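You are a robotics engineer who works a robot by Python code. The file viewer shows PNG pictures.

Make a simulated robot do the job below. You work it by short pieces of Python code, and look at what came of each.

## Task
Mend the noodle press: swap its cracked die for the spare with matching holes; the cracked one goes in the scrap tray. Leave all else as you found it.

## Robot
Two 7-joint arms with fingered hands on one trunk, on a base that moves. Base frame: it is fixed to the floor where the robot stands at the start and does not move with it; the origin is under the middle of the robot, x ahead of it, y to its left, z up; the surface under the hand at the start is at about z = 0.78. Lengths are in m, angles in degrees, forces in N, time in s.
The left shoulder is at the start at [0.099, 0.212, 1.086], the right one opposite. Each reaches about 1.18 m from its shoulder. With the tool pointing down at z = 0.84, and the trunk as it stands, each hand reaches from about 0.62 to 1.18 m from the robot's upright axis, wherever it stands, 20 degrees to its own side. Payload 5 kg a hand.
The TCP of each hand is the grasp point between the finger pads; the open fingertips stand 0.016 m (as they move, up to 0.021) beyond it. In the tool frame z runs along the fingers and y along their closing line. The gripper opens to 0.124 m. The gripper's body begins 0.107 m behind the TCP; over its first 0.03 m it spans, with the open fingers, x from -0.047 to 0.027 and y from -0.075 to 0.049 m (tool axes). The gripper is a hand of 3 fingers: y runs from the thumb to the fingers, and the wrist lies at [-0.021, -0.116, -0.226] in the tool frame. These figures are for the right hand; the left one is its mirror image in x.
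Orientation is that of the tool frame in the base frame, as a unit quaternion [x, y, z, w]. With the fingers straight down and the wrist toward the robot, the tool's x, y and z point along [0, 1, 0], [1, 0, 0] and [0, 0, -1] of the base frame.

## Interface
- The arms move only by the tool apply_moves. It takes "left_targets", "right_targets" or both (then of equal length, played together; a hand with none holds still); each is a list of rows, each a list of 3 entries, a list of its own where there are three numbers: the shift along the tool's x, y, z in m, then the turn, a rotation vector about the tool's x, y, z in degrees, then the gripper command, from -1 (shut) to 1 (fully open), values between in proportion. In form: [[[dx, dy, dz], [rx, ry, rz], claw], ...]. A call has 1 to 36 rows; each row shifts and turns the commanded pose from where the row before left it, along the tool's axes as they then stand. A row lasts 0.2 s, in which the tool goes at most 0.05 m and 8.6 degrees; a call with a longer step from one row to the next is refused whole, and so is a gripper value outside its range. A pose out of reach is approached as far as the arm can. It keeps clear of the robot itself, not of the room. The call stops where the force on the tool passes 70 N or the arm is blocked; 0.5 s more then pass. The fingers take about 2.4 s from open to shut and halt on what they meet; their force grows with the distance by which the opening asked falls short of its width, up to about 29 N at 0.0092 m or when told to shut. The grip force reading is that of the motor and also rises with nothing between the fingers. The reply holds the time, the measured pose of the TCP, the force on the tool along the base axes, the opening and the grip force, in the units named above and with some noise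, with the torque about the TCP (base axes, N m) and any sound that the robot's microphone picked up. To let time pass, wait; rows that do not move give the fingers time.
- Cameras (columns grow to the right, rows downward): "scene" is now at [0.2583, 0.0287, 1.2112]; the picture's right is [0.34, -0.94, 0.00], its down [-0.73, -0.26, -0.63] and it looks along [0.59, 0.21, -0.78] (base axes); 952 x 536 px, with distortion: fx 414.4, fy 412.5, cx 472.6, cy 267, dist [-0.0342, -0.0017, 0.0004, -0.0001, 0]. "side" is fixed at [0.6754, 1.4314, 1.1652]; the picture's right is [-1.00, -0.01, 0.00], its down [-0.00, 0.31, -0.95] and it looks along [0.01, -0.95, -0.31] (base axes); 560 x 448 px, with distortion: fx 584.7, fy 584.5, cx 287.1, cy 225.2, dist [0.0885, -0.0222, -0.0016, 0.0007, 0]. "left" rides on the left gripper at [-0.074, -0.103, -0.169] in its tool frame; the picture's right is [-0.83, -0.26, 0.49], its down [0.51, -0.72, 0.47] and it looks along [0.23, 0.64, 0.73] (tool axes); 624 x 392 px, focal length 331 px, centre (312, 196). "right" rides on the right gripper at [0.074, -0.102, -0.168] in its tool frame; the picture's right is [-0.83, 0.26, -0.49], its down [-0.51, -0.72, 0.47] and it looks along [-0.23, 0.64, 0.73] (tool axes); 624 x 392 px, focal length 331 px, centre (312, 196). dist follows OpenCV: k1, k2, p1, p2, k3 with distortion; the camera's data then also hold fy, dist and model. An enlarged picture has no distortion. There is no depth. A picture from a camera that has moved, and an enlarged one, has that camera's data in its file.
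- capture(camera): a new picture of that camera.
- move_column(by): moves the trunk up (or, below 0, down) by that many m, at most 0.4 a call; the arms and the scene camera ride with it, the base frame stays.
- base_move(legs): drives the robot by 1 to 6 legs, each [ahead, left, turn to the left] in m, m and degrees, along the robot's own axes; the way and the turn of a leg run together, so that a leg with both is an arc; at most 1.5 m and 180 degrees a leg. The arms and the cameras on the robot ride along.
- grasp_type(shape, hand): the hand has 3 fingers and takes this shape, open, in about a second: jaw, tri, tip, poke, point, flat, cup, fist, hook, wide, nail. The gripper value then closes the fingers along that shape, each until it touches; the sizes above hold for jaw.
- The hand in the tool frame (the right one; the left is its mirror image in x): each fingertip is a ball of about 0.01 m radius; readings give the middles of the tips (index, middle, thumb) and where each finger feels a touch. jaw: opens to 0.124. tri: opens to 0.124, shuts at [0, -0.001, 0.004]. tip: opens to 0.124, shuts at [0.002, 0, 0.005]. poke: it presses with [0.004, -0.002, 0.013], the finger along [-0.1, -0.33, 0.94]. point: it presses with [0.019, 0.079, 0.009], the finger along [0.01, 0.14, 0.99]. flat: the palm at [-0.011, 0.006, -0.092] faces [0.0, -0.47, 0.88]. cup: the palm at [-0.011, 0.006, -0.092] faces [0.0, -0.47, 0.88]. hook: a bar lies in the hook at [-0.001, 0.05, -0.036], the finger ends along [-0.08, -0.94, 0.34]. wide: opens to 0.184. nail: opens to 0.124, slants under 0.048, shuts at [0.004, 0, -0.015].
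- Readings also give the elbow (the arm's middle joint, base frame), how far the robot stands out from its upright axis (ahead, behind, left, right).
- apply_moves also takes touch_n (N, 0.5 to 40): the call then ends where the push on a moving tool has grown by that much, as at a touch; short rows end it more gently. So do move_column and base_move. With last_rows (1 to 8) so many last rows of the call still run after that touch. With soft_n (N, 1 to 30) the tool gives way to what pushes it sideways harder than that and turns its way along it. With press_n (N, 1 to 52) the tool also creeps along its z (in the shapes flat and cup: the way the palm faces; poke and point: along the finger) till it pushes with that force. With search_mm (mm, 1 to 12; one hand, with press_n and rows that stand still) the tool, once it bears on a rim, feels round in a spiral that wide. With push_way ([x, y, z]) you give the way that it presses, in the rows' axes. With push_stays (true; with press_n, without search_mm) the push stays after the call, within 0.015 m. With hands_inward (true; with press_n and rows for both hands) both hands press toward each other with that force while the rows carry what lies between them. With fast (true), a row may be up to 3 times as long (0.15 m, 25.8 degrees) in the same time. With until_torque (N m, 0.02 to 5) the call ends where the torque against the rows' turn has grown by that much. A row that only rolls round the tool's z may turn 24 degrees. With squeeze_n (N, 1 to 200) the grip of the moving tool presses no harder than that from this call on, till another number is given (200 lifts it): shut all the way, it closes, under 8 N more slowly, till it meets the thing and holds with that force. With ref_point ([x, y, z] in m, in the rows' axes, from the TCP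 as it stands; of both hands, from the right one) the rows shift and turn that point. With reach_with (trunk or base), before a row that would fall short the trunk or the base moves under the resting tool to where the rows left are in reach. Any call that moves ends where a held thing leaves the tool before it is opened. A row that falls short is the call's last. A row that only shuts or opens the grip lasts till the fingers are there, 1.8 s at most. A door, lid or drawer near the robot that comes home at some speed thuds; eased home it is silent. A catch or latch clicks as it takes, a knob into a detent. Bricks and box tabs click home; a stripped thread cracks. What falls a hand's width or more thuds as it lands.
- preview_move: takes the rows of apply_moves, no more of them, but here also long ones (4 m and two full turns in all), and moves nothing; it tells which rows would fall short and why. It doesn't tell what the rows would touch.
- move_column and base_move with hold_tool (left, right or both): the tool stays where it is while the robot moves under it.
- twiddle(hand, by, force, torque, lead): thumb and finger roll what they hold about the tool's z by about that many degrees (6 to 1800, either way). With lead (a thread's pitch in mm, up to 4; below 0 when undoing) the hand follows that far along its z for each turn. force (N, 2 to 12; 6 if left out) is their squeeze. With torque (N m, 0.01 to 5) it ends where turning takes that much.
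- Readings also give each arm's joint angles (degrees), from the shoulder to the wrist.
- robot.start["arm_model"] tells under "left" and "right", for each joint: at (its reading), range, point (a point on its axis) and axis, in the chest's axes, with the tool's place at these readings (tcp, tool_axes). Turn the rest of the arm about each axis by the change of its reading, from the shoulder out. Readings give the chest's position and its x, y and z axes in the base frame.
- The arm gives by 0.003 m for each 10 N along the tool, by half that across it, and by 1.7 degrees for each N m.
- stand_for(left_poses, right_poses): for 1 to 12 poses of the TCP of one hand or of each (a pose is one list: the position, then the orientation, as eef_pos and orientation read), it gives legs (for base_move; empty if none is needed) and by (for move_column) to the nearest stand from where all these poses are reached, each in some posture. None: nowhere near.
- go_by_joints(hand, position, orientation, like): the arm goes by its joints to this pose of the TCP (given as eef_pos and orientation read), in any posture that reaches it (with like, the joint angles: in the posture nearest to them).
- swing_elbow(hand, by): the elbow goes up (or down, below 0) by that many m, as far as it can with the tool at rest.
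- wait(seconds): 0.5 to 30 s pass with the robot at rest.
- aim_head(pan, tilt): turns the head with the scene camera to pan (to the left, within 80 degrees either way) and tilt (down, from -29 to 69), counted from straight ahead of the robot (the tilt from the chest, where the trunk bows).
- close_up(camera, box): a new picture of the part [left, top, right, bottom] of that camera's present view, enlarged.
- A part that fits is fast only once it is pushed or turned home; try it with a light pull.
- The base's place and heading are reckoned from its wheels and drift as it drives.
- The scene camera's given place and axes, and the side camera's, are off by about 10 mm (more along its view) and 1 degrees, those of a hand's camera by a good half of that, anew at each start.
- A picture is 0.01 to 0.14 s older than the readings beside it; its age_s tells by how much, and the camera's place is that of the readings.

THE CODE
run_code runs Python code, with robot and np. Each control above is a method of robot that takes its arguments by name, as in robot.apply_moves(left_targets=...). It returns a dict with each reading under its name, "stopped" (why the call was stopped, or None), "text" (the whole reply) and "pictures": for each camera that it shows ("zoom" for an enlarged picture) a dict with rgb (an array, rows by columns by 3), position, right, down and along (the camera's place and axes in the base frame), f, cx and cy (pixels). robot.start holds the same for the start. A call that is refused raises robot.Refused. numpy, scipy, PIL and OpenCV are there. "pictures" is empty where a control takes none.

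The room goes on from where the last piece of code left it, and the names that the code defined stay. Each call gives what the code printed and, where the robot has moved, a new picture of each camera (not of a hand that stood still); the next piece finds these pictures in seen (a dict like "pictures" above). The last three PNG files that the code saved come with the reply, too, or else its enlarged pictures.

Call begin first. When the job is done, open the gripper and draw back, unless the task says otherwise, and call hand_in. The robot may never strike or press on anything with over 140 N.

Request:
begin()

```text
The code runs in /workdir/runs/start0.
time: 0.0
left_eef_pos: [0.6325, 0.3751, 1.0121]
left_orientation: [0.707, 0.707, 0.0, 0.0]
left_ft_force: [0.9, 0.5, 0.0]
left_wrist_torque: [0.01, -0.03, -0.02]
left_opening: 0.1236
left_gripper_force: 0.0
left_shape: jaw
left_fingertips: [[-0.0093, 0.0712, 0.0041], [0.0168, 0.0704, 0.0052], [0.0, -0.0725, 0.0015]]
left_joint angles: [78.5, 57.3, -5.9, 126.2, 63.0, -108.9, 35.0]
left_elbow: [0.3017, 0.6118, 0.9172]
right_eef_pos: [0.6889, -0.0777, 1.0833]
right_orientation: [0.707, 0.707, 0.0, 0.001]
right_ft_force: [-0.3, -1.4, 1.1]
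right_wrist_torque: [-0.03, -0.01, -0.01]
right_opening: 0.1233
right_gripper_force: 0.1
right_shape: jaw
right_fingertips: [[0.0094, 0.0709, 0.0038], [-0.0161, 0.0725, 0.0052], [0.0006, -0.072, 0.0022]]
right_joint angles: [121.1, 35.5, -53.4, 118.1, -117.0, 111.8, -113.8]
right_elbow: [0.5052, -0.4659, 1.0729]
trunk travel left (down, up): [-0.275, 0.288]
robot x, y, heading: [-0.0014, 0.0004, 0.0]
stands out: [0.785, 0.297, 0.71, 0.558]
chest position: [0.0832, -0.0008, 1.0971]
chest axes: [[0.8074, 0.0, -0.59], [0.0, 1.0, 0.0], [0.59, 0.0, 0.8074]]
head pan, tilt: [19.7, 51.1]
at 0 s; pictures: scene, right, left, side
```

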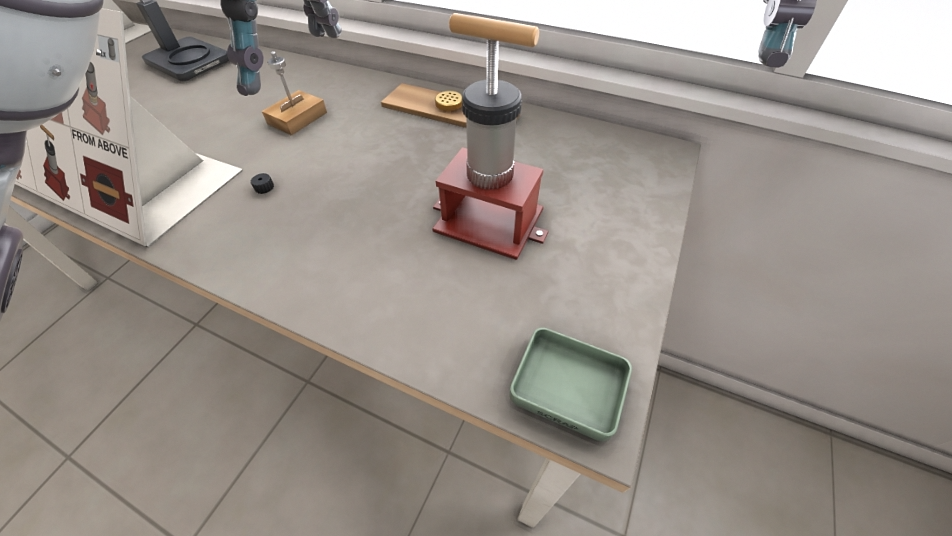

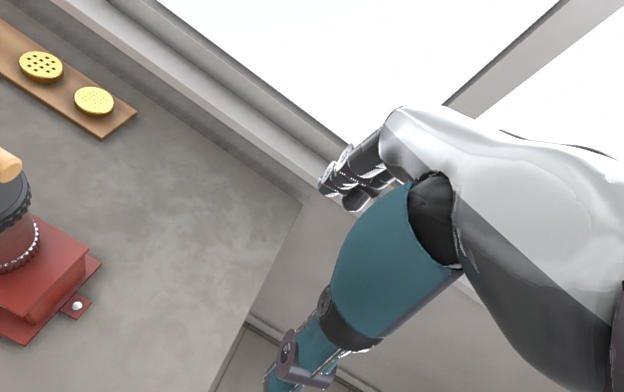

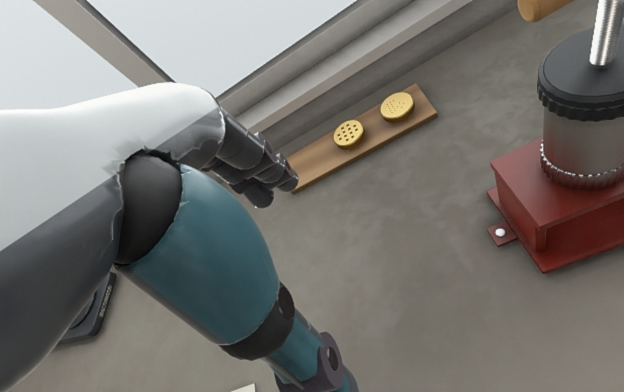

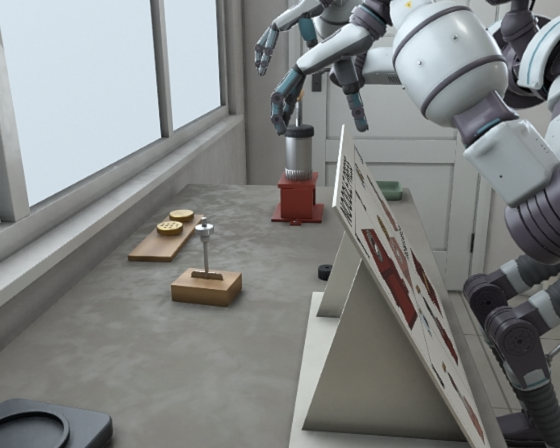

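```python
from PIL import Image
import json
print({k:v for k,v in robot.start.items() if k not in ('pictures','text')})
def save(r,name,cam='zoom'):
    Image.fromarray(r['pictures'][cam]['rgb']).save(name)
r=robot.close_up(camera='scene',box=[400,0,600,270]); save(r,'a.png')
r=robot.close_up(camera='scene',box=[0,0,260,260]); save(r,'b.png')
r=robot.close_up(camera='scene',box=[220,30,480,210]); save(r,'c.png')
print(r['text'])
```

```text
{'stopped': None, 'time': 0.0, 'left_eef_pos': [0.6325, 0.3751, 1.0121], 'left_orientation': [0.707, 0.707, 0.0, 0.0], 'left_ft_force': [0.9, 0.5, 0.0], 'left_wrist_torque': [0.01, -0.03, -0.02], 'left_opening': 0.1236, 'left_gripper_force': 0.0, 'left_shape': 'jaw', 'left_fingertips': [[-0.0093, 0.0712, 0.0041], [0.0168, 0.0704, 0.0052], [0.0, -0.0725, 0.0015]], 'left_joint angles': [78.5, 57.3, -5.9, 126.2, 63.0, -108.9, 35.0], 'left_elbow': [0.3017, 0.6118, 0.9172], 'right_eef_pos': [0.6889, -0.0777, 1.0833], 'right_orientation': [0.707, 0.707, 0.0, 0.001], 'right_ft_force': [-0.3, -1.4, 1.1], 'right_wrist_torque': [-0.03, -0.01, -0.01], 'right_opening': 0.1233, 'right_gripper_force': 0.1, 'right_shape': 'jaw', 'right_fingertips': [[0.0094, 0.0709, 0.0038], [-0.0161, 0.0725, 0.0052], [0.0006, -0.072, 0.0022]], 'right_joint angles': [121.1, 35.5, -53.4, 118.1, -117.0, 111.8, -113.8], 'right_elbow': [0.5052, -0.4659, 1.0729], 'trunk travel left (down, up)': [-0.275, 0.288], 'robot x, y, heading': [-0.0014, 0.0004, 0.0], 'stands out': [0.785, 0.297, 0.71, 0.558], 'chest position': [0.0832, -0.0008, 1.0971], 'chest axes': [[0.8074, 0.0, -0.59], [0.0, 1.0, 0.0], [0.59, 0.0, 0.8074]], 'head pan, tilt': [19.7, 51.1], 'arm_model': {'left': {'at': [78.55, 57.33, -5.91, 126.25, 63.04, -108.89, 35.02], 'range': [[-66.0, 170.0], [-23.0, 147.0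], [-147.0, 147.0], [2.0, 144.0], [-164.0, 164.0], [-115.0, 115.0], [-172.0, 172.0]], 'point': [[0.02, 0.1279, 0.0], [0.02, 0.2117, 0.0], [0.0959, 0.3325, -0.0154], [0.2832, 0.6124, -0.0169], [0.2925, 0.559, 0.1184], [0.267, 0.3961, 0.3694], [0.3196, 0.3961, 0.3534]], 'axis': [[0.0, -1.0, 0.0], [0.1985, 0.0, 0.9801], [-0.5291, -0.8418, 0.1072], [0.8002, -0.5369, -0.2672], [0.085, 0.5425, -0.8357], [-0.1664, -0.8192, -0.5488], [-0.957, 0.0, 0.2901]], 'slides': [False, False, False, False, False, False, False], 'tcp': [0.4935, 0.3747, 0.2556], 'tool_axes': [[-0.0001, 1.0, -0.0005], [0.8076, 0.0004, 0.5897], [0.5897, -0.0003, -0.8076]]}, 'right': {'at': [121.06, 35.55, -53.39, 118.05, -116.97, 111.76, -113.77], 'range': [[-66.0, 170.0], [-23.0, 147.0], [-147.0, 147.0], [2.0, 144.0], [-164.0, 164.0], [-115.0, 115.0], [-172.0, 172.0]], 'point': [[0.02, -0.128, 0.0], [0.02, -0.2117, 0.0], [0.12, -0.2952, 0.0602], [0.3567, -0.4664, 0.2278], [0.3455, -0.3537, 0.3197], [0.2715, -0.0985, 0.4596], [0.3242, -0.0985, 0.4437]], 'axis': [[0.0, -1.0, 0.0], [0.516, 0.0, -0.8566], [0.697, -0.5813, 0.4198], [-0.7112, -0.4852, 0.5087], [-0.2465, 0.8498, 0.4659], [-0.2643, 0.4035, -0.876], [0.9573, -0.0002, -0.289]], 'slides': [False, False, False, False, False, False, False], 'tcp': [0.4981, -0.0772, 0.346], 'tool_axes': [[0.0003, 1.0, 0.0004], [0.8069, -0.0005, 0.5907], [0.5907, 0.0002, -0.8069]]}}}
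2.86 times; it has an f, cx and cy of its own
at 0 s; pictures: a.png, b.png, c.png
```

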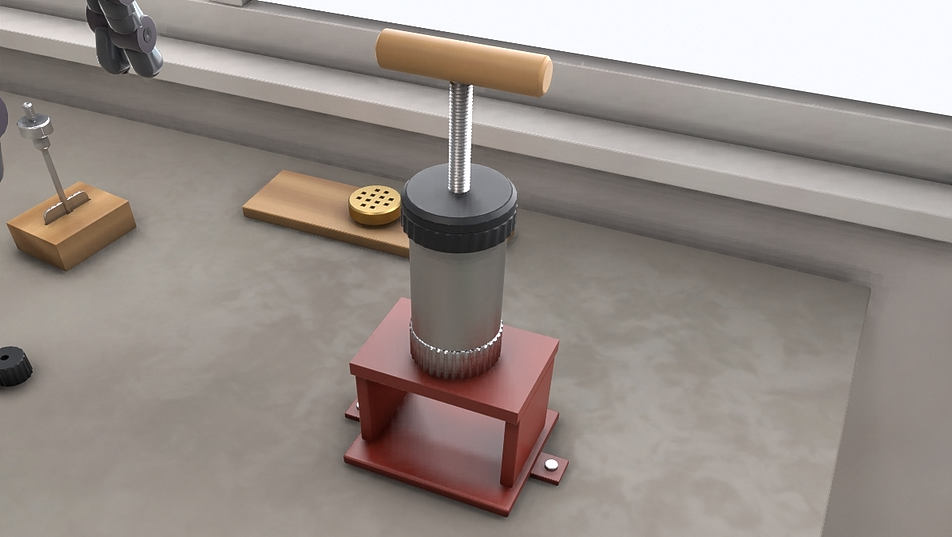

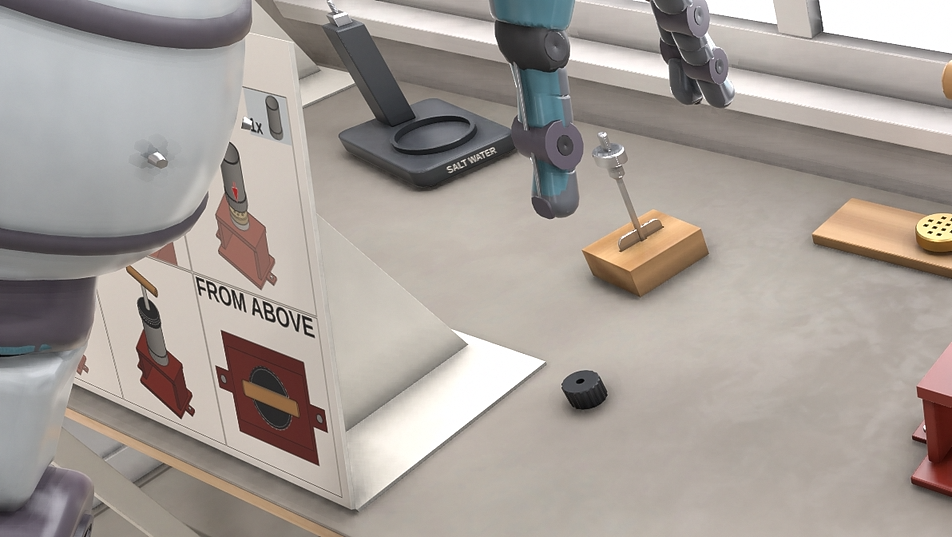

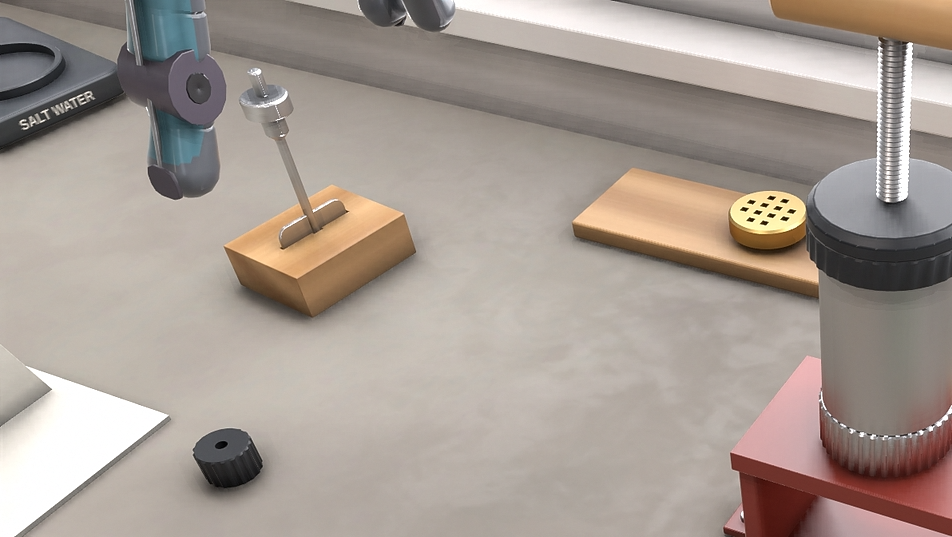

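```python
import cv2
from scipy.spatial.transform import Rotation as R
np.set_printoptions(precision=4,suppress=True)
def ray(p,u,v):
    f=p['f']; fy=p.get('fy',f)
    if p.get('dist') is not None:
        K=np.array([[f,0,p['cx']],[0,fy,p['cy']],[0,0,1]])
        x,y=cv2.undistortPoints(np.array([[[u,v]]],float),K,np.array(p['dist'],float))[0,0]
    else:
        x=(u-p['cx'])/f; y=(v-p['cy'])/fy
    d=np.array(p['along'])+x*np.array(p['right'])+y*np.array(p['down'])
    return np.array(p['position'],float),d/np.linalg.norm(d)
def onz(p,u,v,z):
    o,d=ray(p,u,v); return o+d*(z-o[2])/d[2]
def tri(*obs):
    A=np.zeros((3,3));b=np.zeros(3);rs=[]
    for p,u,v in obs:
        o,d=ray(p,u,v);M=np.eye(3)-np.outer(d,d);A+=M;b+=M@o;rs.append((o,M))
    x=np.linalg.solve(A,b)
    return x,[round(float(np.linalg.norm(M@(x-o))),4) for o,M in rs]
def proj(p,X):
    d=np.array(X)-np.array(p['position']); 
    c=np.array([d@np.array(p['right']),d@np.array(p['down']),d@np.array(p['along'])])
    f=p['f']; fy=p.get('fy',f)
    if p.get('dist') is not None:
        K=np.array([[f,0,p['cx']],[0,fy,p['cy']],[0,0,1]])
        return cv2.projectPoints(c.reshape(1,1,3),np.zeros(3),np.zeros(3),K,np.array(p['dist'],float))[0][0,0]
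    return np.array([p['cx']+f*c[0]/c[2],p['cy']+fy*c[1]/c[2]])
S0=robot.start['pictures']
for k,p in S0.items(): print(k,{a:b for a,b in p.items() if a!='rgb'})
sc=S0['scene']
for n,(u,v) in dict(tray=(571,388),signcorner=(146,246),signfootback=(241,172),knob=(262,186),tablecorner=(630,487),tablefar=(700,143),blk=(294,120),boltR=(539,233),boltL=(437,206)).items():
    print(n,onz(sc,u,v,0.78))
print('die1',tri((sc,449,98),(S0['right'],41,64),(S0['left'],348,132),(S0['side'],169,226)))
print('die2',tri((S0['right'],94,99),(S0['left'],397,104),(S0['side'],181,214)))
print('boltR',tri((sc,539,233),(S0['right'],77,306)))
print('boltL',tri((sc,437,206),(S0['left'],500,232)))
print('captop',tri((sc,493,92),(S0['left'],602,62),(S0['side'],299,126)))
print('rodtop',tri((sc,494,41),(S0['side'],299,100)))
r=robot.aim_head(pan=60,tilt=35)
r=robot.capture(camera='scene')
```

```text
scene {'position': array([0.2583, 0.0287, 1.2112]), 'right': array([ 0.3364, -0.9417,  0.    ]), 'down': array([-0.7332, -0.2619, -0.6276]), 'along': array([ 0.591 ,  0.2111, -0.7785]), 'f': 414.4, 'cx': 472.6, 'cy': 267.0, 'fy': 412.5, 'dist': array([-0.0342, -0.0017,  0.0004, -0.0001,  0.    ]), 'model': 'radial', 'age_s': 0.102}
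right {'position': array([ 0.5866, -0.004 ,  1.2521]), 'right': array([ 0.2607, -0.8305,  0.4923]), 'down': array([-0.7221, -0.5061, -0.4716]), 'along': array([ 0.6408, -0.2326, -0.7317]), 'f': 331.3, 'cx': 312.0, 'cy': 196.0, 'age_s': 0.106}
left {'position': array([0.5295, 0.2997, 1.182 ]), 'right': array([-0.2624, -0.8308, -0.4909]), 'down': array([-0.7217,  0.5067, -0.4717]), 'along': array([ 0.6405,  0.2305, -0.7325]), 'f': 331.3, 'cx': 312.0, 'cy': 196.0, 'age_s': 0.077}
side {'position': array([0.6754, 1.4314, 1.1652]), 'right': array([-0.9999, -0.0101,  0.    ]), 'down': array([-0.0032,  0.3109, -0.9504]), 'along': array([ 0.0096, -0.9504, -0.3109]), 'f': 584.7, 'cx': 287.1, 'cy': 225.2, 'fy': 584.5, 'dist': array([ 0.0885, -0.0222, -0.0016,  0.0007,  0.    ]), 'model': 'radial', 'age_s': 0.106}
tray [ 0.462  -0.0119  0.78  ]
signcorner [0.4654 0.598  0.78  ]
signfootback [0.6484 0.5783 0.78  ]
knob [0.6301 0.5212 0.78  ]
tablecorner [ 0.3832 -0.0846  0.78  ]
tablefar [ 0.9944 -0.1427  0.78  ]
blk [0.8117 0.5878 0.78  ]
boltR [0.6769 0.0771 0.78  ]
boltL [0.6801 0.2368 0.78  ]
die1 (array([0.9306, 0.3158, 0.803 ]), [0.0074, 0.01, 0.009, 0.0087])
die2 (array([0.9226, 0.2301, 0.8003]), [0.006, 0.0105, 0.0081])
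boltR (array([0.668 , 0.0715, 0.7882]), [0.0048, 0.0048])
boltL (array([0.6807, 0.233 , 0.784 ]), [0.0043, 0.0043])
captop (array([0.6693, 0.1545, 0.9796]), [0.0039, 0.0055, 0.0087])
rodtop (array([0.6649, 0.1528, 1.0334]), [0.0049, 0.0049])
at 1 s; pictures: scene, side
```

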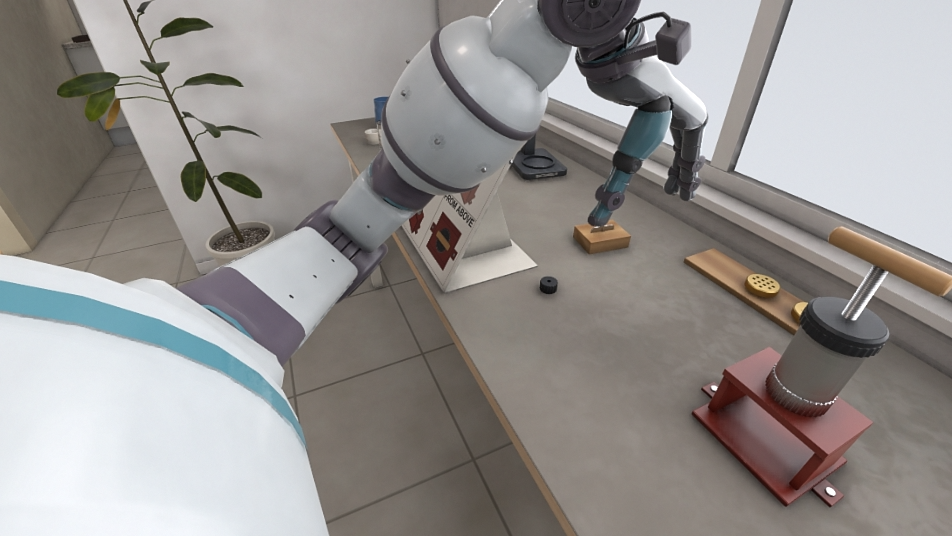

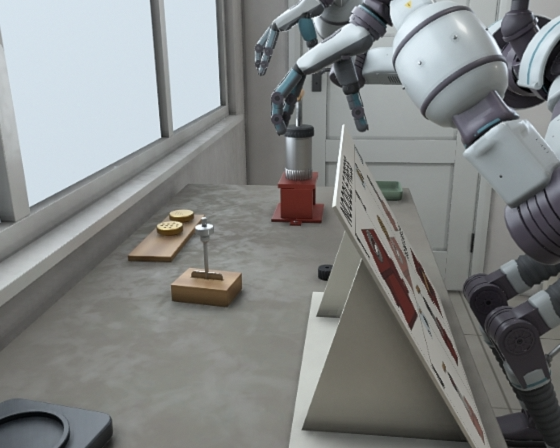

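```python
ST={}
def upd(r):
    ST.update({k:v for k,v in r.items() if k not in('pictures','text')}); return r
upd(robot.start)
def pose(h): return np.array(ST[h+'_eef_pos']),R.from_quat(ST[h+'_orientation'])
def rows_between(p0,R0,p1,R1,g,step=0.04,astep=7.5,n=None):
    d=np.array(p1)-p0; rv=(R0.inv()*R1).as_rotvec()
    if n is None: n=int(max(1,np.ceil(np.linalg.norm(d)/step),np.ceil(np.degrees(np.linalg.norm(rv))/astep)))
    rows=[];Rc=R0
    for i in range(n):
        rows.append([list(map(float,Rc.inv().apply(d/n))),list(map(float,np.degrees(rv/n))),float(g)])
        Rc=Rc*R.from_rotvec(rv/n)
    return rows
def brief(r,h):
    print('t',r['time'],'stop',r['stopped'],h,r[h+'_eef_pos'],r[h+'_orientation'],'F',r[h+'_ft_force'],'T',r[h+'_wrist_torque'],'op',r[h+'_opening'],'gf',r[h+'_gripper_force'],'elb',r[h+'_elbow'],'j',r[h+'_joint angles'])
G={'left':1.0,'right':1.0}
def go(h,p=None,Rt=None,g=None,d=None,step=0.04,astep=7.5,n=None,quiet=False,**kw):
    p0,R0=pose(h)
    if p is None: p=p0.copy()
    if d is not None: p=np.array(p)+np.array(d)
    if Rt is None: Rt=R0
    if g is None: g=G[h]
    G[h]=g
    rows=rows_between(p0,R0,p,Rt,g,step,astep,n)
    for i in range(0,len(rows),36):
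        r=upd(robot.apply_moves(**{h+'_targets':rows[i:i+36]},**kw))
        if r['stopped']: break
    if not quiet: brief(r,h)
    return r
def prev(h,p,Rt):
    p0,R0=pose(h)
    rows=rows_between(p0,R0,p,Rt,G[h],0.05,8.5)
    if len(rows)>36: rows=rows_between(p0,R0,p,Rt,G[h],n=36)
    r=robot.preview_move(**{h+'_targets':rows}); print(r['text']); return r
DOWN=R.from_matrix(np.array([[0,1,0],[1,0,0],[0,0,-1]]).T)
r=go('left',d=[0,0,0.22])
print(r['text'])
r=upd(robot.swing_elbow(hand='left',by=0.2)); brief(r,'left')
```

```text
t 3.2 stop None left [0.6325, 0.3751, 1.2326] [0.707, 0.707, 0.0, 0.0] F [0.3, 0.8, 0.4] T [0.01, 0.01, -0.02] op 0.1236 gf 0.0 elb [0.3335, 0.6264, 1.1298] j [130.0, 63.2, -42.1, 109.7, 81.9, -111.2, 38.9]
time: 3.2
left_eef_pos: [0.6325, 0.3751, 1.2326]
left_orientation: [0.707, 0.707, 0.0, 0.0]
left_ft_force: [0.3, 0.8, 0.4]
left_wrist_torque: [0.01, 0.01, -0.02]
left_opening: 0.1236
left_gripper_force: 0.0
left_shape: jaw
left_fingertips: [[-0.0093, 0.0712, 0.0041], [0.0167, 0.0721, 0.0057], [0.0, -0.0725, 0.0015]]
left_joint angles: [130.0, 63.2, -42.1, 109.7, 81.9, -111.2, 38.9]
left_elbow: [0.3335, 0.6264, 1.1298]
right_eef_pos: [0.6894, -0.0772, 1.0832]
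right_orientation: [0.707, 0.707, 0.0, 0.001]
right_ft_force: [-0.2, -0.1, 0.2]
right_wrist_torque: [-0.02, 0.04, 0.02]
right_opening: 0.1237
right_gripper_force: 0.0
right_shape: jaw
right_fingertips: [[0.0094, 0.0709, 0.0038], [-0.0161, 0.0725, 0.0052], [0.0006, -0.072, 0.0022]]
right_joint angles: [121.1, 35.5, -53.4, 118.0, -116.9, 111.8, -113.8]
right_elbow: [0.5052, -0.4659, 1.0729]
left joints allow a turn about the tool's z of: [120.0, -40.0]
trunk travel left (down, up): [-0.275, 0.288]
robot x, y, heading: [-0.0013, 0.0004, 0.0]
stands out: [0.785, 0.297, 0.722, 0.558]
chest position: [0.0836, 0.0005, 1.0984]
chest axes: [[0.807, -0.0001, -0.5905], [-0.0001, 1.0, -0.0004], [0.5905, 0.0003, 0.807]]
head pan, tilt: [60.0, 35.1]
t 5.4 stop None left [0.632, 0.3744, 1.2342] [0.707, 0.707, 0.0, 0.0] F [0.2, 0.1, 0.6] T [0.01, -0.01, 0.01] op 0.1236 gf 0.0 elb [0.2443, 0.6486, 1.2192] j [169.2, 70.0, -91.3, 109.5, 93.4, -93.5, 39.6]
at 5 s; pictures: scene, left, side
```

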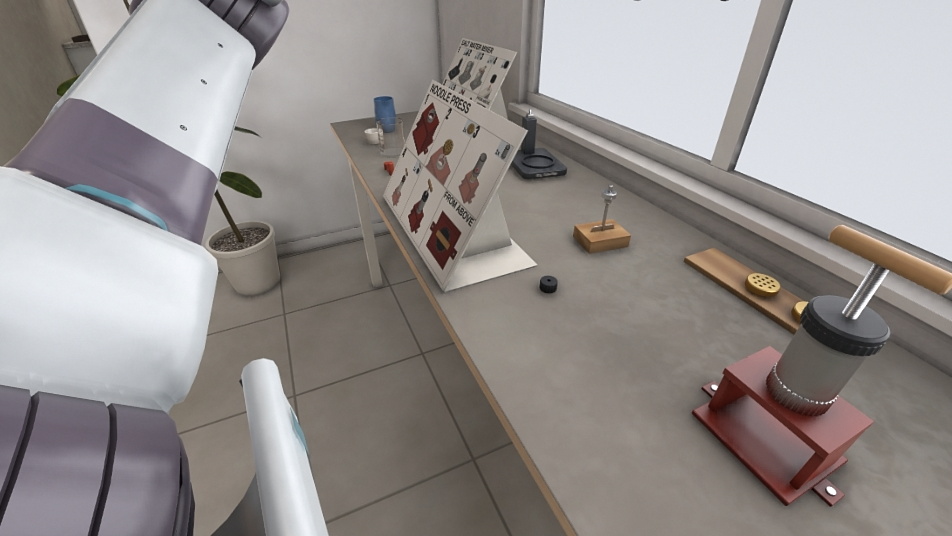

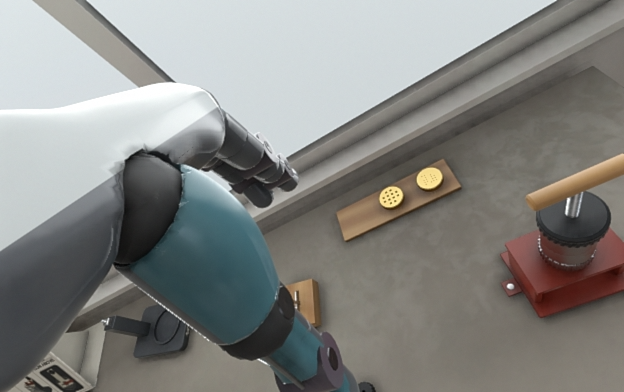

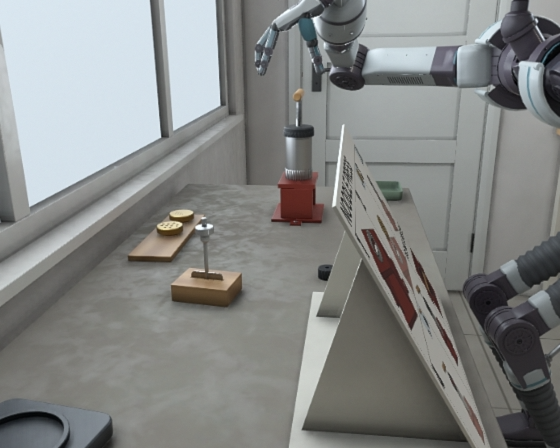

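```python
r=robot.close_up(camera='scene',box=[370,70,540,300]); z=r['pictures']['zoom']; save(r,'a.png')
sc=seen['scene']
def remap(pa,pb,u,v):
    o,d=ray(pa,u,v); return proj(pb,o+d)
cor=[(432,80),(528,131),(444,293),(384,196)]
def rect(z,W=1400,H=1150):
    src=np.float32([remap(sc,z,*c) for c in cor]); 
    M=cv2.getPerspectiveTransform(src,np.float32([[20,20],[W-20,20],[W-20,H-20],[20,H-20]]))
    return cv2.warpPerspective(z['rgb'],M,(W,H),flags=cv2.INTER_CUBIC)
out=rect(z)
for box in ([380,75,539,164],[380,140,539,229],[370,205,529,294]):
    zz=robot.close_up(camera='scene',box=box)['pictures']['zoom']
    o=rect(zz); m=rect({**zz,'rgb':np.full_like(zz['rgb'],255)})
    m=cv2.erode(m,np.ones((9,9),np.uint8))>250
    out[m]=o[m]
Image.fromarray(out).save('b.png')
```

```text
at 5 s; pictures: a.png, b.png
```

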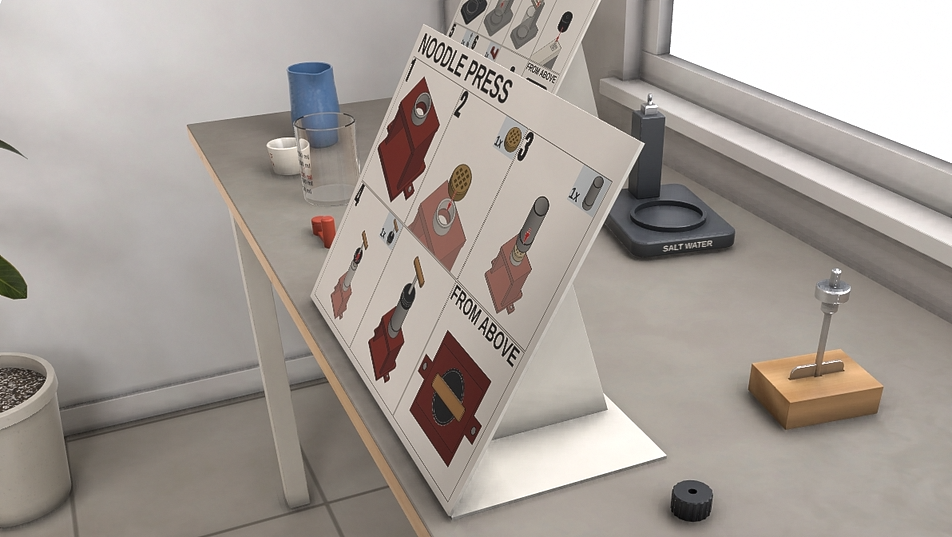

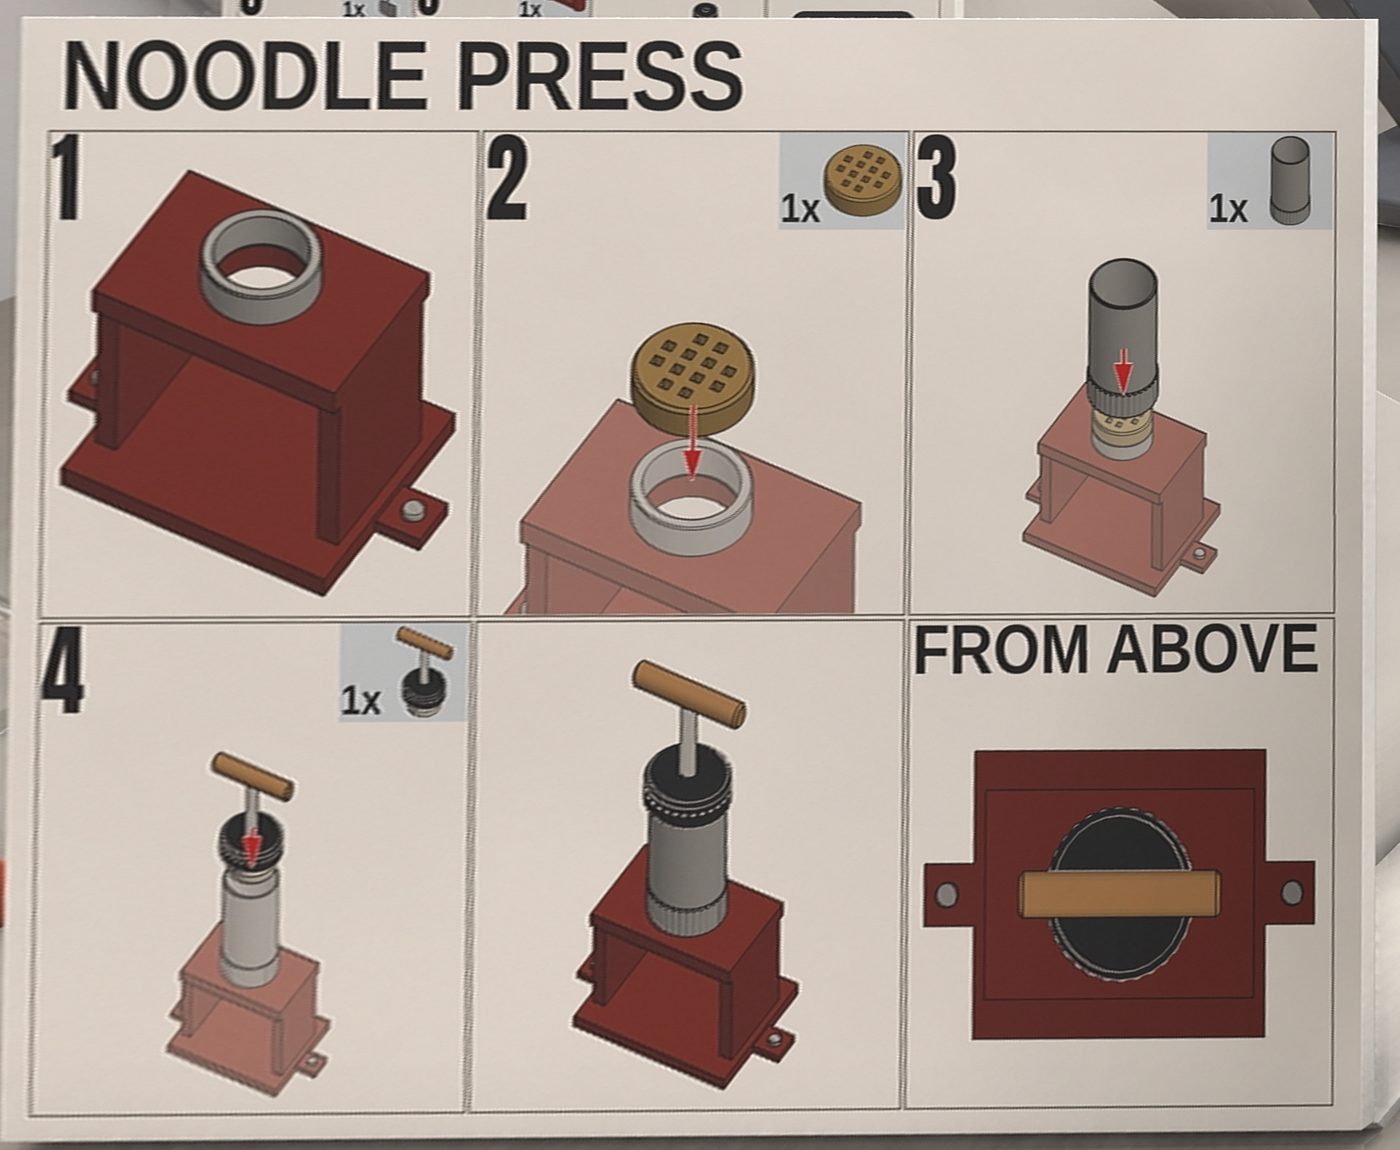

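```python
upd(robot.aim_head(pan=16,tilt=38))
r=robot.capture(camera='scene'); sc=r['pictures']['scene']
c=proj(sc,[0.668,0.154,0.92]); print(c)
r=robot.close_up(camera='scene',box=[int(c[0]-80),int(c[1]-125),int(c[0]+80),int(c[1]+100)]); zA=r['pictures']['zoom']; save(r,'a.png')
r=robot.close_up(camera='side',box=[230,80,370,230]); zB=r['pictures']['zoom']; save(r,'b.png')
r=robot.close_up(camera='left',box=[350,150,470,225]); zC=r['pictures']['zoom']; save(r,'c.png')
```

```text
[462.0575 257.9961]
at 7 s; pictures: scene, side, a.png, b.png, c.png
```

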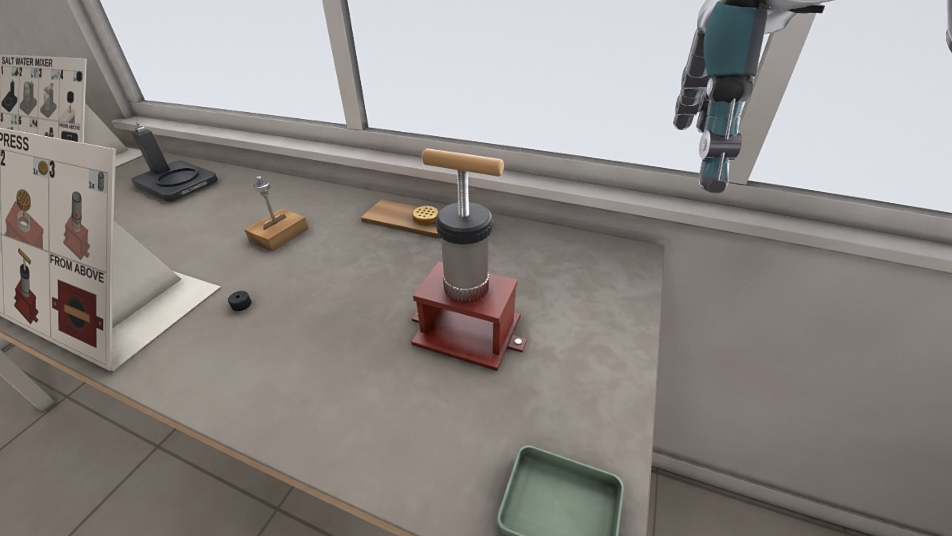

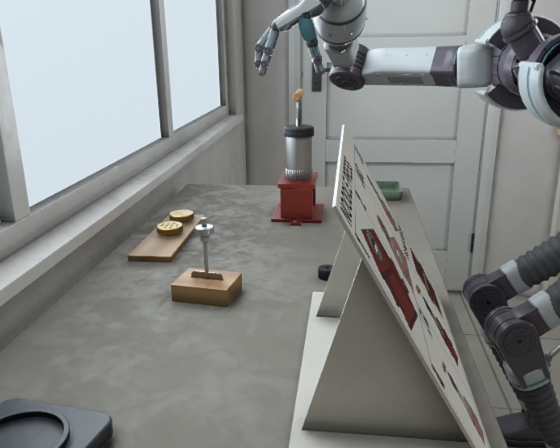

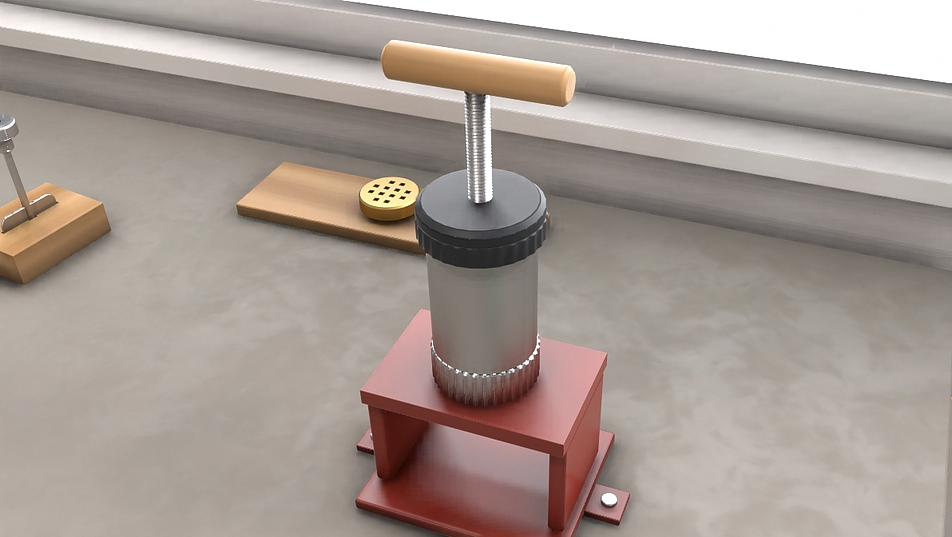

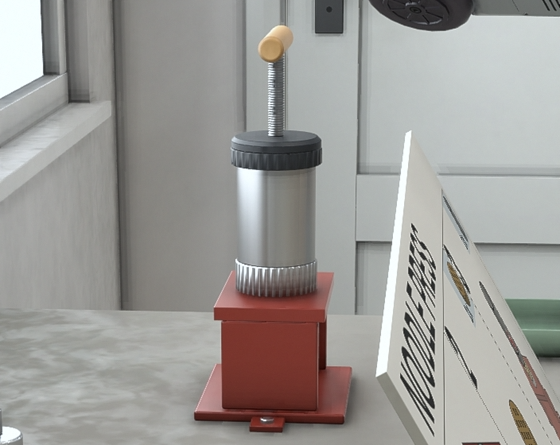

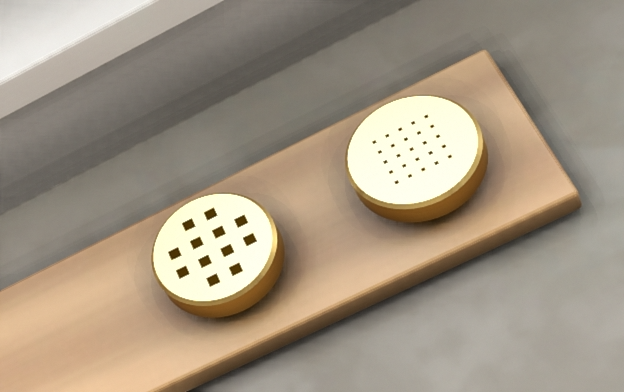

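```python
for z in (zA,zB,zC): print({a:b for a,b in z.items() if a!='rgb'})
def ony(p,u,v,y):
    o,d=ray(p,u,v); return o+d*(y-o[1])/d[1]
for n,(u,v) in dict(capL=(231,142),capR=(322,142),capTopC=(276,136),capbotL=(231,162),barL=(237,210),barR=(316,210),colTopL=(235,262),colR=(318,275),colBotL=(235,289),handleC=(276,42),rodL=(268,100),rodR=(284,100)).items():
    print(n,ony(zB,u,v,0.154))
print('captop',tri((zA,481,200),(zB,276,136)))
print('hL',tri((zA,386,59),(zB,271,48)))
print('boltL',tri((S0['scene'],437,206),(zB,267,420)))
print('topFL',tri((zA,360,391),(zB,325,309)))
print('topBL',tri((zA,422,310),(zB,214,307)))
print('topFR',tri((zA,563,446),(zB,333,273)))
print('baseFL',tri((zA,356,498),(zB,345,416)))
```

```text
{'position': array([0.2727, 0.027 , 1.2303]), 'right': array([ 0.2755, -0.9613,  0.    ]), 'down': array([-0.5923, -0.1698, -0.7876]), 'along': array([ 0.7571,  0.217 , -0.6162]), 'f': 979.4, 'cx': 501.1, 'cy': 322.2, 'age_s': 0.106}
{'position': array([0.6754, 1.4314, 1.1652]), 'right': array([-0.9999, -0.0101,  0.    ]), 'down': array([-0.0032,  0.3109, -0.9504]), 'along': array([ 0.0096, -0.9504, -0.3109]), 'f': 1746.9, 'cx': 241.6, 'cy': 431.0, 'age_s': 0.076}
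{'position': array([0.5297, 0.3008, 1.4042]), 'right': array([-0.2615, -0.8308, -0.4913]), 'down': array([-0.7226,  0.506 , -0.4709]), 'along': array([ 0.6399,  0.2318, -0.7327]), 'f': 1722.8, 'cx': -197.6, 'cy': 240.2, 'age_s': 0.08}
capL [0.6961 0.154  0.9692]
capR [0.6297 0.154  0.9694]
capTopC [0.6632 0.154  0.9737]
capbotL [0.6961 0.154  0.9546]
barL [0.6917 0.154  0.9191]
barR [0.6334 0.154  0.9192]
colTopL [0.6932 0.154  0.8799]
colR [0.6312 0.154  0.8702]
colBotL [0.6933 0.154  0.8593]
handleC [0.6637 0.154  1.0409]
rodL [0.6692 0.154  0.9997]
rodR [0.6576 0.154  0.9997]
captop (array([0.666 , 0.1514, 0.9775]), [0.0051, 0.0051])
hL (array([0.6693, 0.1966, 1.0445]), [0.004, 0.004])
boltL (array([0.6716, 0.2344, 0.7842]), [0.0032, 0.0032])
topFL (array([0.6328, 0.2137, 0.8636]), [0.0065, 0.0065])
topBL (array([0.712 , 0.2054, 0.8632]), [0.0065, 0.0065])
topFR (array([0.6224, 0.0965, 0.8632]), [0.0066, 0.0066])
baseFL (array([0.6195, 0.2197, 0.786 ]), [0.0087, 0.0087])
at 7 s; pictures: none, as the robot has not moved
```

```python
from scipy.optimize import least_squares
AM=robot.start['arm_model']
def fk(h,q,chest=None,full=False):
    m=AM[h]; Rm=np.eye(3); t=np.zeros(3); pts=[]
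    for i in range(7):
        a=np.array(m['axis'][i]); a=a/np.linalg.norm(a); p=np.array(m['point'][i])
        pts.append(Rm@p+t)
        Ri=R.from_rotvec(a*np.radians(q[i]-m['at'][i])).as_matrix()
        t=t+Rm@(p-Ri@p); Rm=Rm@Ri
    P=Rm@np.array(m['tcp'])+t; A=Rm@np.array(m['tool_axes']).T
    cp,ca=chest or (np.array(ST['chest position']),np.array(ST['chest axes']).T)
    if full: return cp+ca@P,R.from_matrix(ca@A),[cp+ca@x for x in pts]
    return cp+ca@P,R.from_matrix(ca@A)
for h in('left','right'):
    p,Rr,pts=fk(h,ST[h+'_joint angles'],full=True); print(p,Rr.as_quat(),ST[h+'_eef_pos'],pts[3],ST[h+'_elbow'])
def ik(h,p,Rt,q0,chest=None,w=0.002):
    rg=np.array(AM[h]['range']); mid=rg.mean(1); half=(rg[:,1]-rg[:,0])/2
    def f(q):
        P,A=fk(h,q,chest)
        return np.r_[(P-p)*10,(A*Rt.inv()).as_rotvec()*3,w*10*((q-mid)/half)**3]
    s=least_squares(f,np.clip(q0,rg[:,0]+1,rg[:,1]-1),bounds=(rg[:,0],rg[:,1]),x_scale=50,max_nfev=60)
    P,A=fk(h,s.x,chest)
    return s.x,np.linalg.norm(P-p),np.degrees((A*Rt.inv()).magnitude())
def sideR(az,tilt=0):
    a=np.radians(az);t=np.radians(tilt)
    z=np.array([np.cos(a)*np.cos(t),np.sin(a)*np.cos(t),-np.sin(t)]); y=np.array([np.sin(a),-np.cos(a),0]); x=np.cross(y,z)
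    return R.from_matrix(np.array([x,y,z]).T)
AX=np.array([0.666,0.153])
for tilt in (0,25):
  for q0 in ([20,30,0,90,0,0,0],ST['right_joint angles']):
    q=np.array(q0,float)
    for az in (60,90,120,150,60,30,0,-30):
        q,e,ea=ik('right',np.r_[AX,0.918],sideR(az,tilt),q)
        pts=fk('right',q,full=True)[2]
        print(tilt,az,q.round(0),round(e,4),round(ea,1),'elb',pts[3].round(2),'wr',pts[5].round(2))
```

```text
[0.6323 0.3745 1.2321] [ 0.7069  0.7073 -0.0008 -0.0009] [0.6324, 0.3745, 1.2339] [0.2444 0.6488 1.2172] [0.2443, 0.6486, 1.2192]
[ 0.6891 -0.0772  1.0824] [0.707  0.7072 0.0005 0.0003] [0.6889, -0.0777, 1.0833] [ 0.5061 -0.4655  1.0686] [0.5058, -0.4677, 1.07]
0 60 [ 48.   6. -39. 129. -20. -49. 116.] 0.0 0.0 elb [ 0.22 -0.24  0.62] wr [0.45 0.02 0.9 ]
0 90 [ 58.  20. -35. 122.  38. -35.  87.] 0.0 0.0 elb [ 0.3  -0.36  0.67] wr [ 0.55 -0.07  0.9 ]
0 120 [ 68.  20. -34. 105.  99. -48.  40.] 0.0 0.0 elb [ 0.37 -0.36  0.71] wr [ 0.68 -0.1   0.9 ]
0 150 [ 81.  12. -37.  82. 121. -78.  21.] 0.0 0.0 elb [ 0.45 -0.29  0.77] wr [ 0.8  -0.06  0.9 ]
0 60 [ 48.   6. -39. 129. -20. -49. 116.] 0.0 0.0 elb [ 0.22 -0.24  0.62] wr [0.45 0.02 0.9 ]
0 30 [ 50.  -3. -53. 122. -62. -74. 136.] 0.0 0.0 elb [ 0.23 -0.16  0.63] wr [0.41 0.14 0.9 ]
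0 0 [ 55. -15. -56. 105. -87. -97. 143.] 0.0 0.0 elb [ 0.26 -0.06  0.66] wr [0.44 0.27 0.9 ]
0 -30 [  60.  -23.  -51.   87. -102. -115.  146.] 0.0165 4.6 elb [0.29 0.   0.7 ] wr [0.51 0.34 0.88]
0 60 [  30.  -23.  -18.  128. -164.   42. -126.] 0.0123 4.9 elb [ 0.09 -0.01  0.65] wr [ 0.47 -0.01  0.88]
0 90 [  54.   14.  -30.  122. -138.   40. -102.] 0.0 0.0 elb [ 0.27 -0.31  0.65] wr [ 0.55 -0.07  0.9 ]
0 120 [  69.   21.  -35.  105.  -81.   47. -141.] 0.0 0.0 elb [ 0.37 -0.36  0.72] wr [ 0.68 -0.1   0.9 ]
0 150 [  80.   11.  -35.   82.  -61.   79. -158.] 0.0 0.0 elb [ 0.45 -0.28  0.76] wr [ 0.8  -0.06  0.9 ]
0 60 [  30.  -23.  -18.  128. -164.   42. -126.] 0.0123 4.9 elb [ 0.09 -0.01  0.65] wr [ 0.47 -0.01  0.88]
0 30 [  20.  -23.  -21.  122. -164.    7. -135.] 0.0579 22.8 elb [ 0.01 -0.01  0.66] wr [0.43 0.03 0.79]
0 0 [  31.  -23.  -37.   97. -125.  -61. -172.] 0.0688 25.5 elb [ 0.09 -0.01  0.65] wr [0.45 0.23 0.74]
0 -30 [  63.  -23.  -49.   70.  -95. -115. -172.] 0.0927 26.2 elb [0.31 0.   0.71] wr [0.57 0.35 0.78]
25 60 [ 64.   9. -45. 132.  -8. -84. 106.] 0.0 0.0 elb [ 0.35 -0.26  0.68] wr [0.46 0.03 0.99]
25 90 [ 75.  26. -44. 126.  35. -58.  93.] 0.0 0.0 elb [ 0.39 -0.4   0.75] wr [ 0.55 -0.06  0.99]
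25 120 [ 85.  30. -49. 109.  86. -49.  49.] 0.0 0.0 elb [ 0.44 -0.42  0.82] wr [ 0.67 -0.09  0.99]
25 150 [ 92.  19. -48.  87. 113. -74.  16.] 0.0 0.0 elb [ 0.49 -0.34  0.84] wr [ 0.79 -0.05  0.99]
25 60 [ 64.   9. -45. 132.  -8. -84. 106.] 0.0 0.0 elb [ 0.35 -0.26  0.68] wr [0.46 0.03 0.99]
25 30 [ 57. -10. -50. 125. -49. -96. 108.] 0.0 0.0 elb [ 0.28 -0.1   0.65] wr [0.42 0.15 0.99]
25 0 [  58.  -23.  -51.  107.  -77. -109.  119.] 0.0 0.0 elb [ 0.28 -0.    0.69] wr [0.45 0.27 0.99]
25 -30 [  58.  -23.  -48.   97.  -90. -115.  131.] 0.0458 13.3 elb [ 0.28 -0.    0.69] wr [0.5  0.3  0.94]
25 60 [ 163.    6. -137.  132. -164.   72.   35.] 0.0003 0.1 elb [ 0.5  -0.24  1.35] wr [0.46 0.03 0.99]
25 90 [  83.   32.  -54.  126. -147.   52.  -76.] 0.0 0.0 elb [ 0.42 -0.44  0.81] wr [ 0.55 -0.06  0.99]
25 120 [  94.   35.  -61.  109.  -88.   39. -130.] 0.0 0.0 elb [ 0.46 -0.46  0.88] wr [ 0.67 -0.09  0.99]
25 150 [  90.   17.  -44.   87.  -70.   77. -163.] 0.0 0.0 elb [ 0.49 -0.33  0.83] wr [ 0.79 -0.05  0.99]
25 60 [ 163.    6. -137.  132. -164.   72.   35.] 0.0003 0.1 elb [ 0.5  -0.24  1.35] wr [0.46 0.03 0.99]
25 30 [ 149.    1. -120.  125. -137.  104.   32.] 0.0 0.0 elb [ 0.55 -0.19  1.25] wr [0.42 0.15 0.99]
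25 0 [ 153.  -14. -121.  107. -105.  112.   47.] 0.0 0.0 elb [ 0.52 -0.07  1.27] wr [0.45 0.27 0.99]
25 -30 [ 154.  -23. -126.   87.  -77.  115.   54.] 0.0051 1.3 elb [0.49 0.   1.27] wr [0.54 0.35 1.  ]
at 7 s; pictures: none, as the robot has not moved
```

```python
r=upd(robot.move_column(by=0.15)); print(r['text'])
def ikpath(h,poses,q):
    for p,Rt in poses:
        q,e,ea=ik(h,p,Rt,q); pts=fk(h,q,full=True)[2]
        print(q.round(0),round(e,4),round(ea,1),'elb',pts[3].round(2),'wr',pts[5].round(2))
    return q
for tilt in (10,25):
  for q0 in ([60,30,-30,110,30,-50,90],[83,32,-54,126,-147,52,-76]):
    print(tilt)
    ikpath('right',[(np.r_[AX,0.918],sideR(az,tilt)) for az in (90,120,150,90,60,30)],np.array(q0,float))
```

```text
time: 9.4
left_eef_pos: [0.6339, 0.3756, 1.3828]
left_orientation: [0.707, 0.707, 0.0, 0.001]
left_ft_force: [0.5, 0.0, 0.3]
left_wrist_torque: [-0.03, -0.01, -0.02]
left_opening: 0.1236
left_gripper_force: 0.0
left_shape: jaw
left_fingertips: [[-0.0093, 0.0712, 0.0041], [0.0167, 0.0721, 0.0057], [0.0, -0.0725, 0.0015]]
left_joint angles: [122.6, 61.1, -43.6, 106.2, 79.7, -110.4, 37.1]
left_elbow: [0.3241, 0.6167, 1.2764]
right_eef_pos: [0.6896, -0.0772, 1.2309]
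right_orientation: [0.708, 0.706, -0.002, 0.0]
right_ft_force: [0.0, 0.4, -0.5]
right_wrist_torque: [-0.01, 0.05, 0.0]
right_opening: 0.1237
right_gripper_force: 0.1
right_shape: jaw
right_fingertips: [[0.0094, 0.0709, 0.0038], [-0.0161, 0.0725, 0.0052], [0.0006, -0.072, 0.0022]]
right_joint angles: [120.4, 38.1, -63.1, 114.1, -113.1, 104.0, -113.2]
right_elbow: [0.4676, -0.4833, 1.2615]
trunk travel left (down, up): [-0.425, 0.138]
robot x, y, heading: [-0.0013, 0.0004, 0.0]
stands out: [0.786, 0.261, 0.713, 0.571]
chest position: [0.058, -0.0018, 1.2396]
chest axes: [[0.8834, 0.0, -0.4686], [0.0, 1.0, -0.0001], [0.4686, 0.0001, 0.8834]]
head pan, tilt: [16.0, 38.0]
10
[ 48.  23. -41. 112.  41. -28.  76.] 0.0 0.0 elb [ 0.25 -0.38  0.82] wr [ 0.55 -0.07  0.94]
[ 59.  21. -40.  94. 100. -48.  22.] 0.0 0.0 elb [ 0.33 -0.36  0.85] wr [ 0.68 -0.1   0.94]
[ 73.  12. -44.  69. 118. -79.   2.] 0.0 0.0 elb [ 0.43 -0.29  0.91] wr [ 0.8  -0.06  0.94]
[ 48.  23. -41. 112.  41. -28.  76.] 0.0 0.0 elb [ 0.25 -0.38  0.82] wr [ 0.55 -0.07  0.94]
[ 33.   7. -38. 119. -20. -41. 111.] 0.0 0.0 elb [ 0.15 -0.25  0.76] wr [0.45 0.02 0.94]
[ 35.  -1. -50. 113. -61. -68. 139.] 0.0 0.0 elb [ 0.16 -0.18  0.76] wr [0.41 0.14 0.94]
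10
[  44.   19.  -36.  112. -135.   32. -113.] 0.0 0.0 elb [ 0.23 -0.35  0.8 ] wr [ 0.55 -0.07  0.94]
[  57.   19.  -36.   94.  -83.   51. -158.] 0.0 0.0 elb [ 0.32 -0.35  0.84] wr [ 0.68 -0.1   0.94]
[  63.   -3.  -16.   69.  -90.   98. -172.] 0.002 0.5 elb [ 0.38 -0.18  0.86] wr [ 0.8  -0.06  0.94]
[  44.   19.  -36.  112. -135.   32. -113.] 0.0 0.0 elb [ 0.23 -0.35  0.8 ] wr [ 0.55 -0.07  0.94]
[  18.  -23.  -14.  118. -164.   36. -135.] 0.0059 2.5 elb [ 0.03 -0.02  0.79] wr [0.46 0.   0.92]
[  11.  -23.  -16.  112. -164.    4. -137.] 0.0491 20.9 elb [-0.02 -0.02  0.8 ] wr [0.42 0.04 0.84]
25
[ 54.  24. -44. 116.  32. -44.  81.] 0.0 0.0 elb [ 0.29 -0.39  0.84] wr [ 0.55 -0.06  0.99]
[ 66.  25. -47.  99.  87. -48.  31.] 0.0 0.0 elb [ 0.37 -0.39  0.89] wr [ 0.67 -0.09  0.99]
[ 77.  16. -50.  75. 112. -74.   1.] 0.0 0.0 elb [ 0.44 -0.32  0.94] wr [ 0.79 -0.05  0.99]
[ 54.  24. -44. 116.  32. -44.  81.] 0.0 0.0 elb [ 0.29 -0.39  0.84] wr [ 0.55 -0.06  0.99]
[ 42.  10. -43. 122. -15. -62. 105.] 0.0 0.0 elb [ 0.22 -0.28  0.78] wr [0.46 0.03 0.99]
[ 40.  -3. -49. 115. -50. -82. 122.] 0.0 0.0 elb [ 0.2  -0.16  0.77] wr [0.42 0.15 0.99]
25
[  51.   21.  -40.  116. -147.   46. -105.] 0.0 0.0 elb [ 0.28 -0.36  0.82] wr [ 0.55 -0.06  0.99]
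[  72.   30.  -56.   99.  -87.   40. -149.] 0.0 0.0 elb [ 0.39 -0.42  0.93] wr [ 0.67 -0.09  0.99]
[  67.    5.  -28.   78.  -90.   90. -172.] 0.0078 2.3 elb [ 0.4  -0.24  0.88] wr [ 0.78 -0.05  1.  ]
[  51.   21.  -40.  116. -147.   46. -105.] 0.0 0.0 elb [ 0.28 -0.36  0.82] wr [ 0.55 -0.06  0.99]
[  22.  -23.  -11.  120. -164.   49. -142.] 0.0235 10.5 elb [ 0.06 -0.02  0.79] wr [ 0.48 -0.03  0.95]
[  12.  -23.  -13.  116. -164.   18. -141.] 0.068 28.8 elb [-0.01 -0.02  0.8 ] wr [0.42 0.   0.86]
at 9 s; pictures: scene, right, left, side
```

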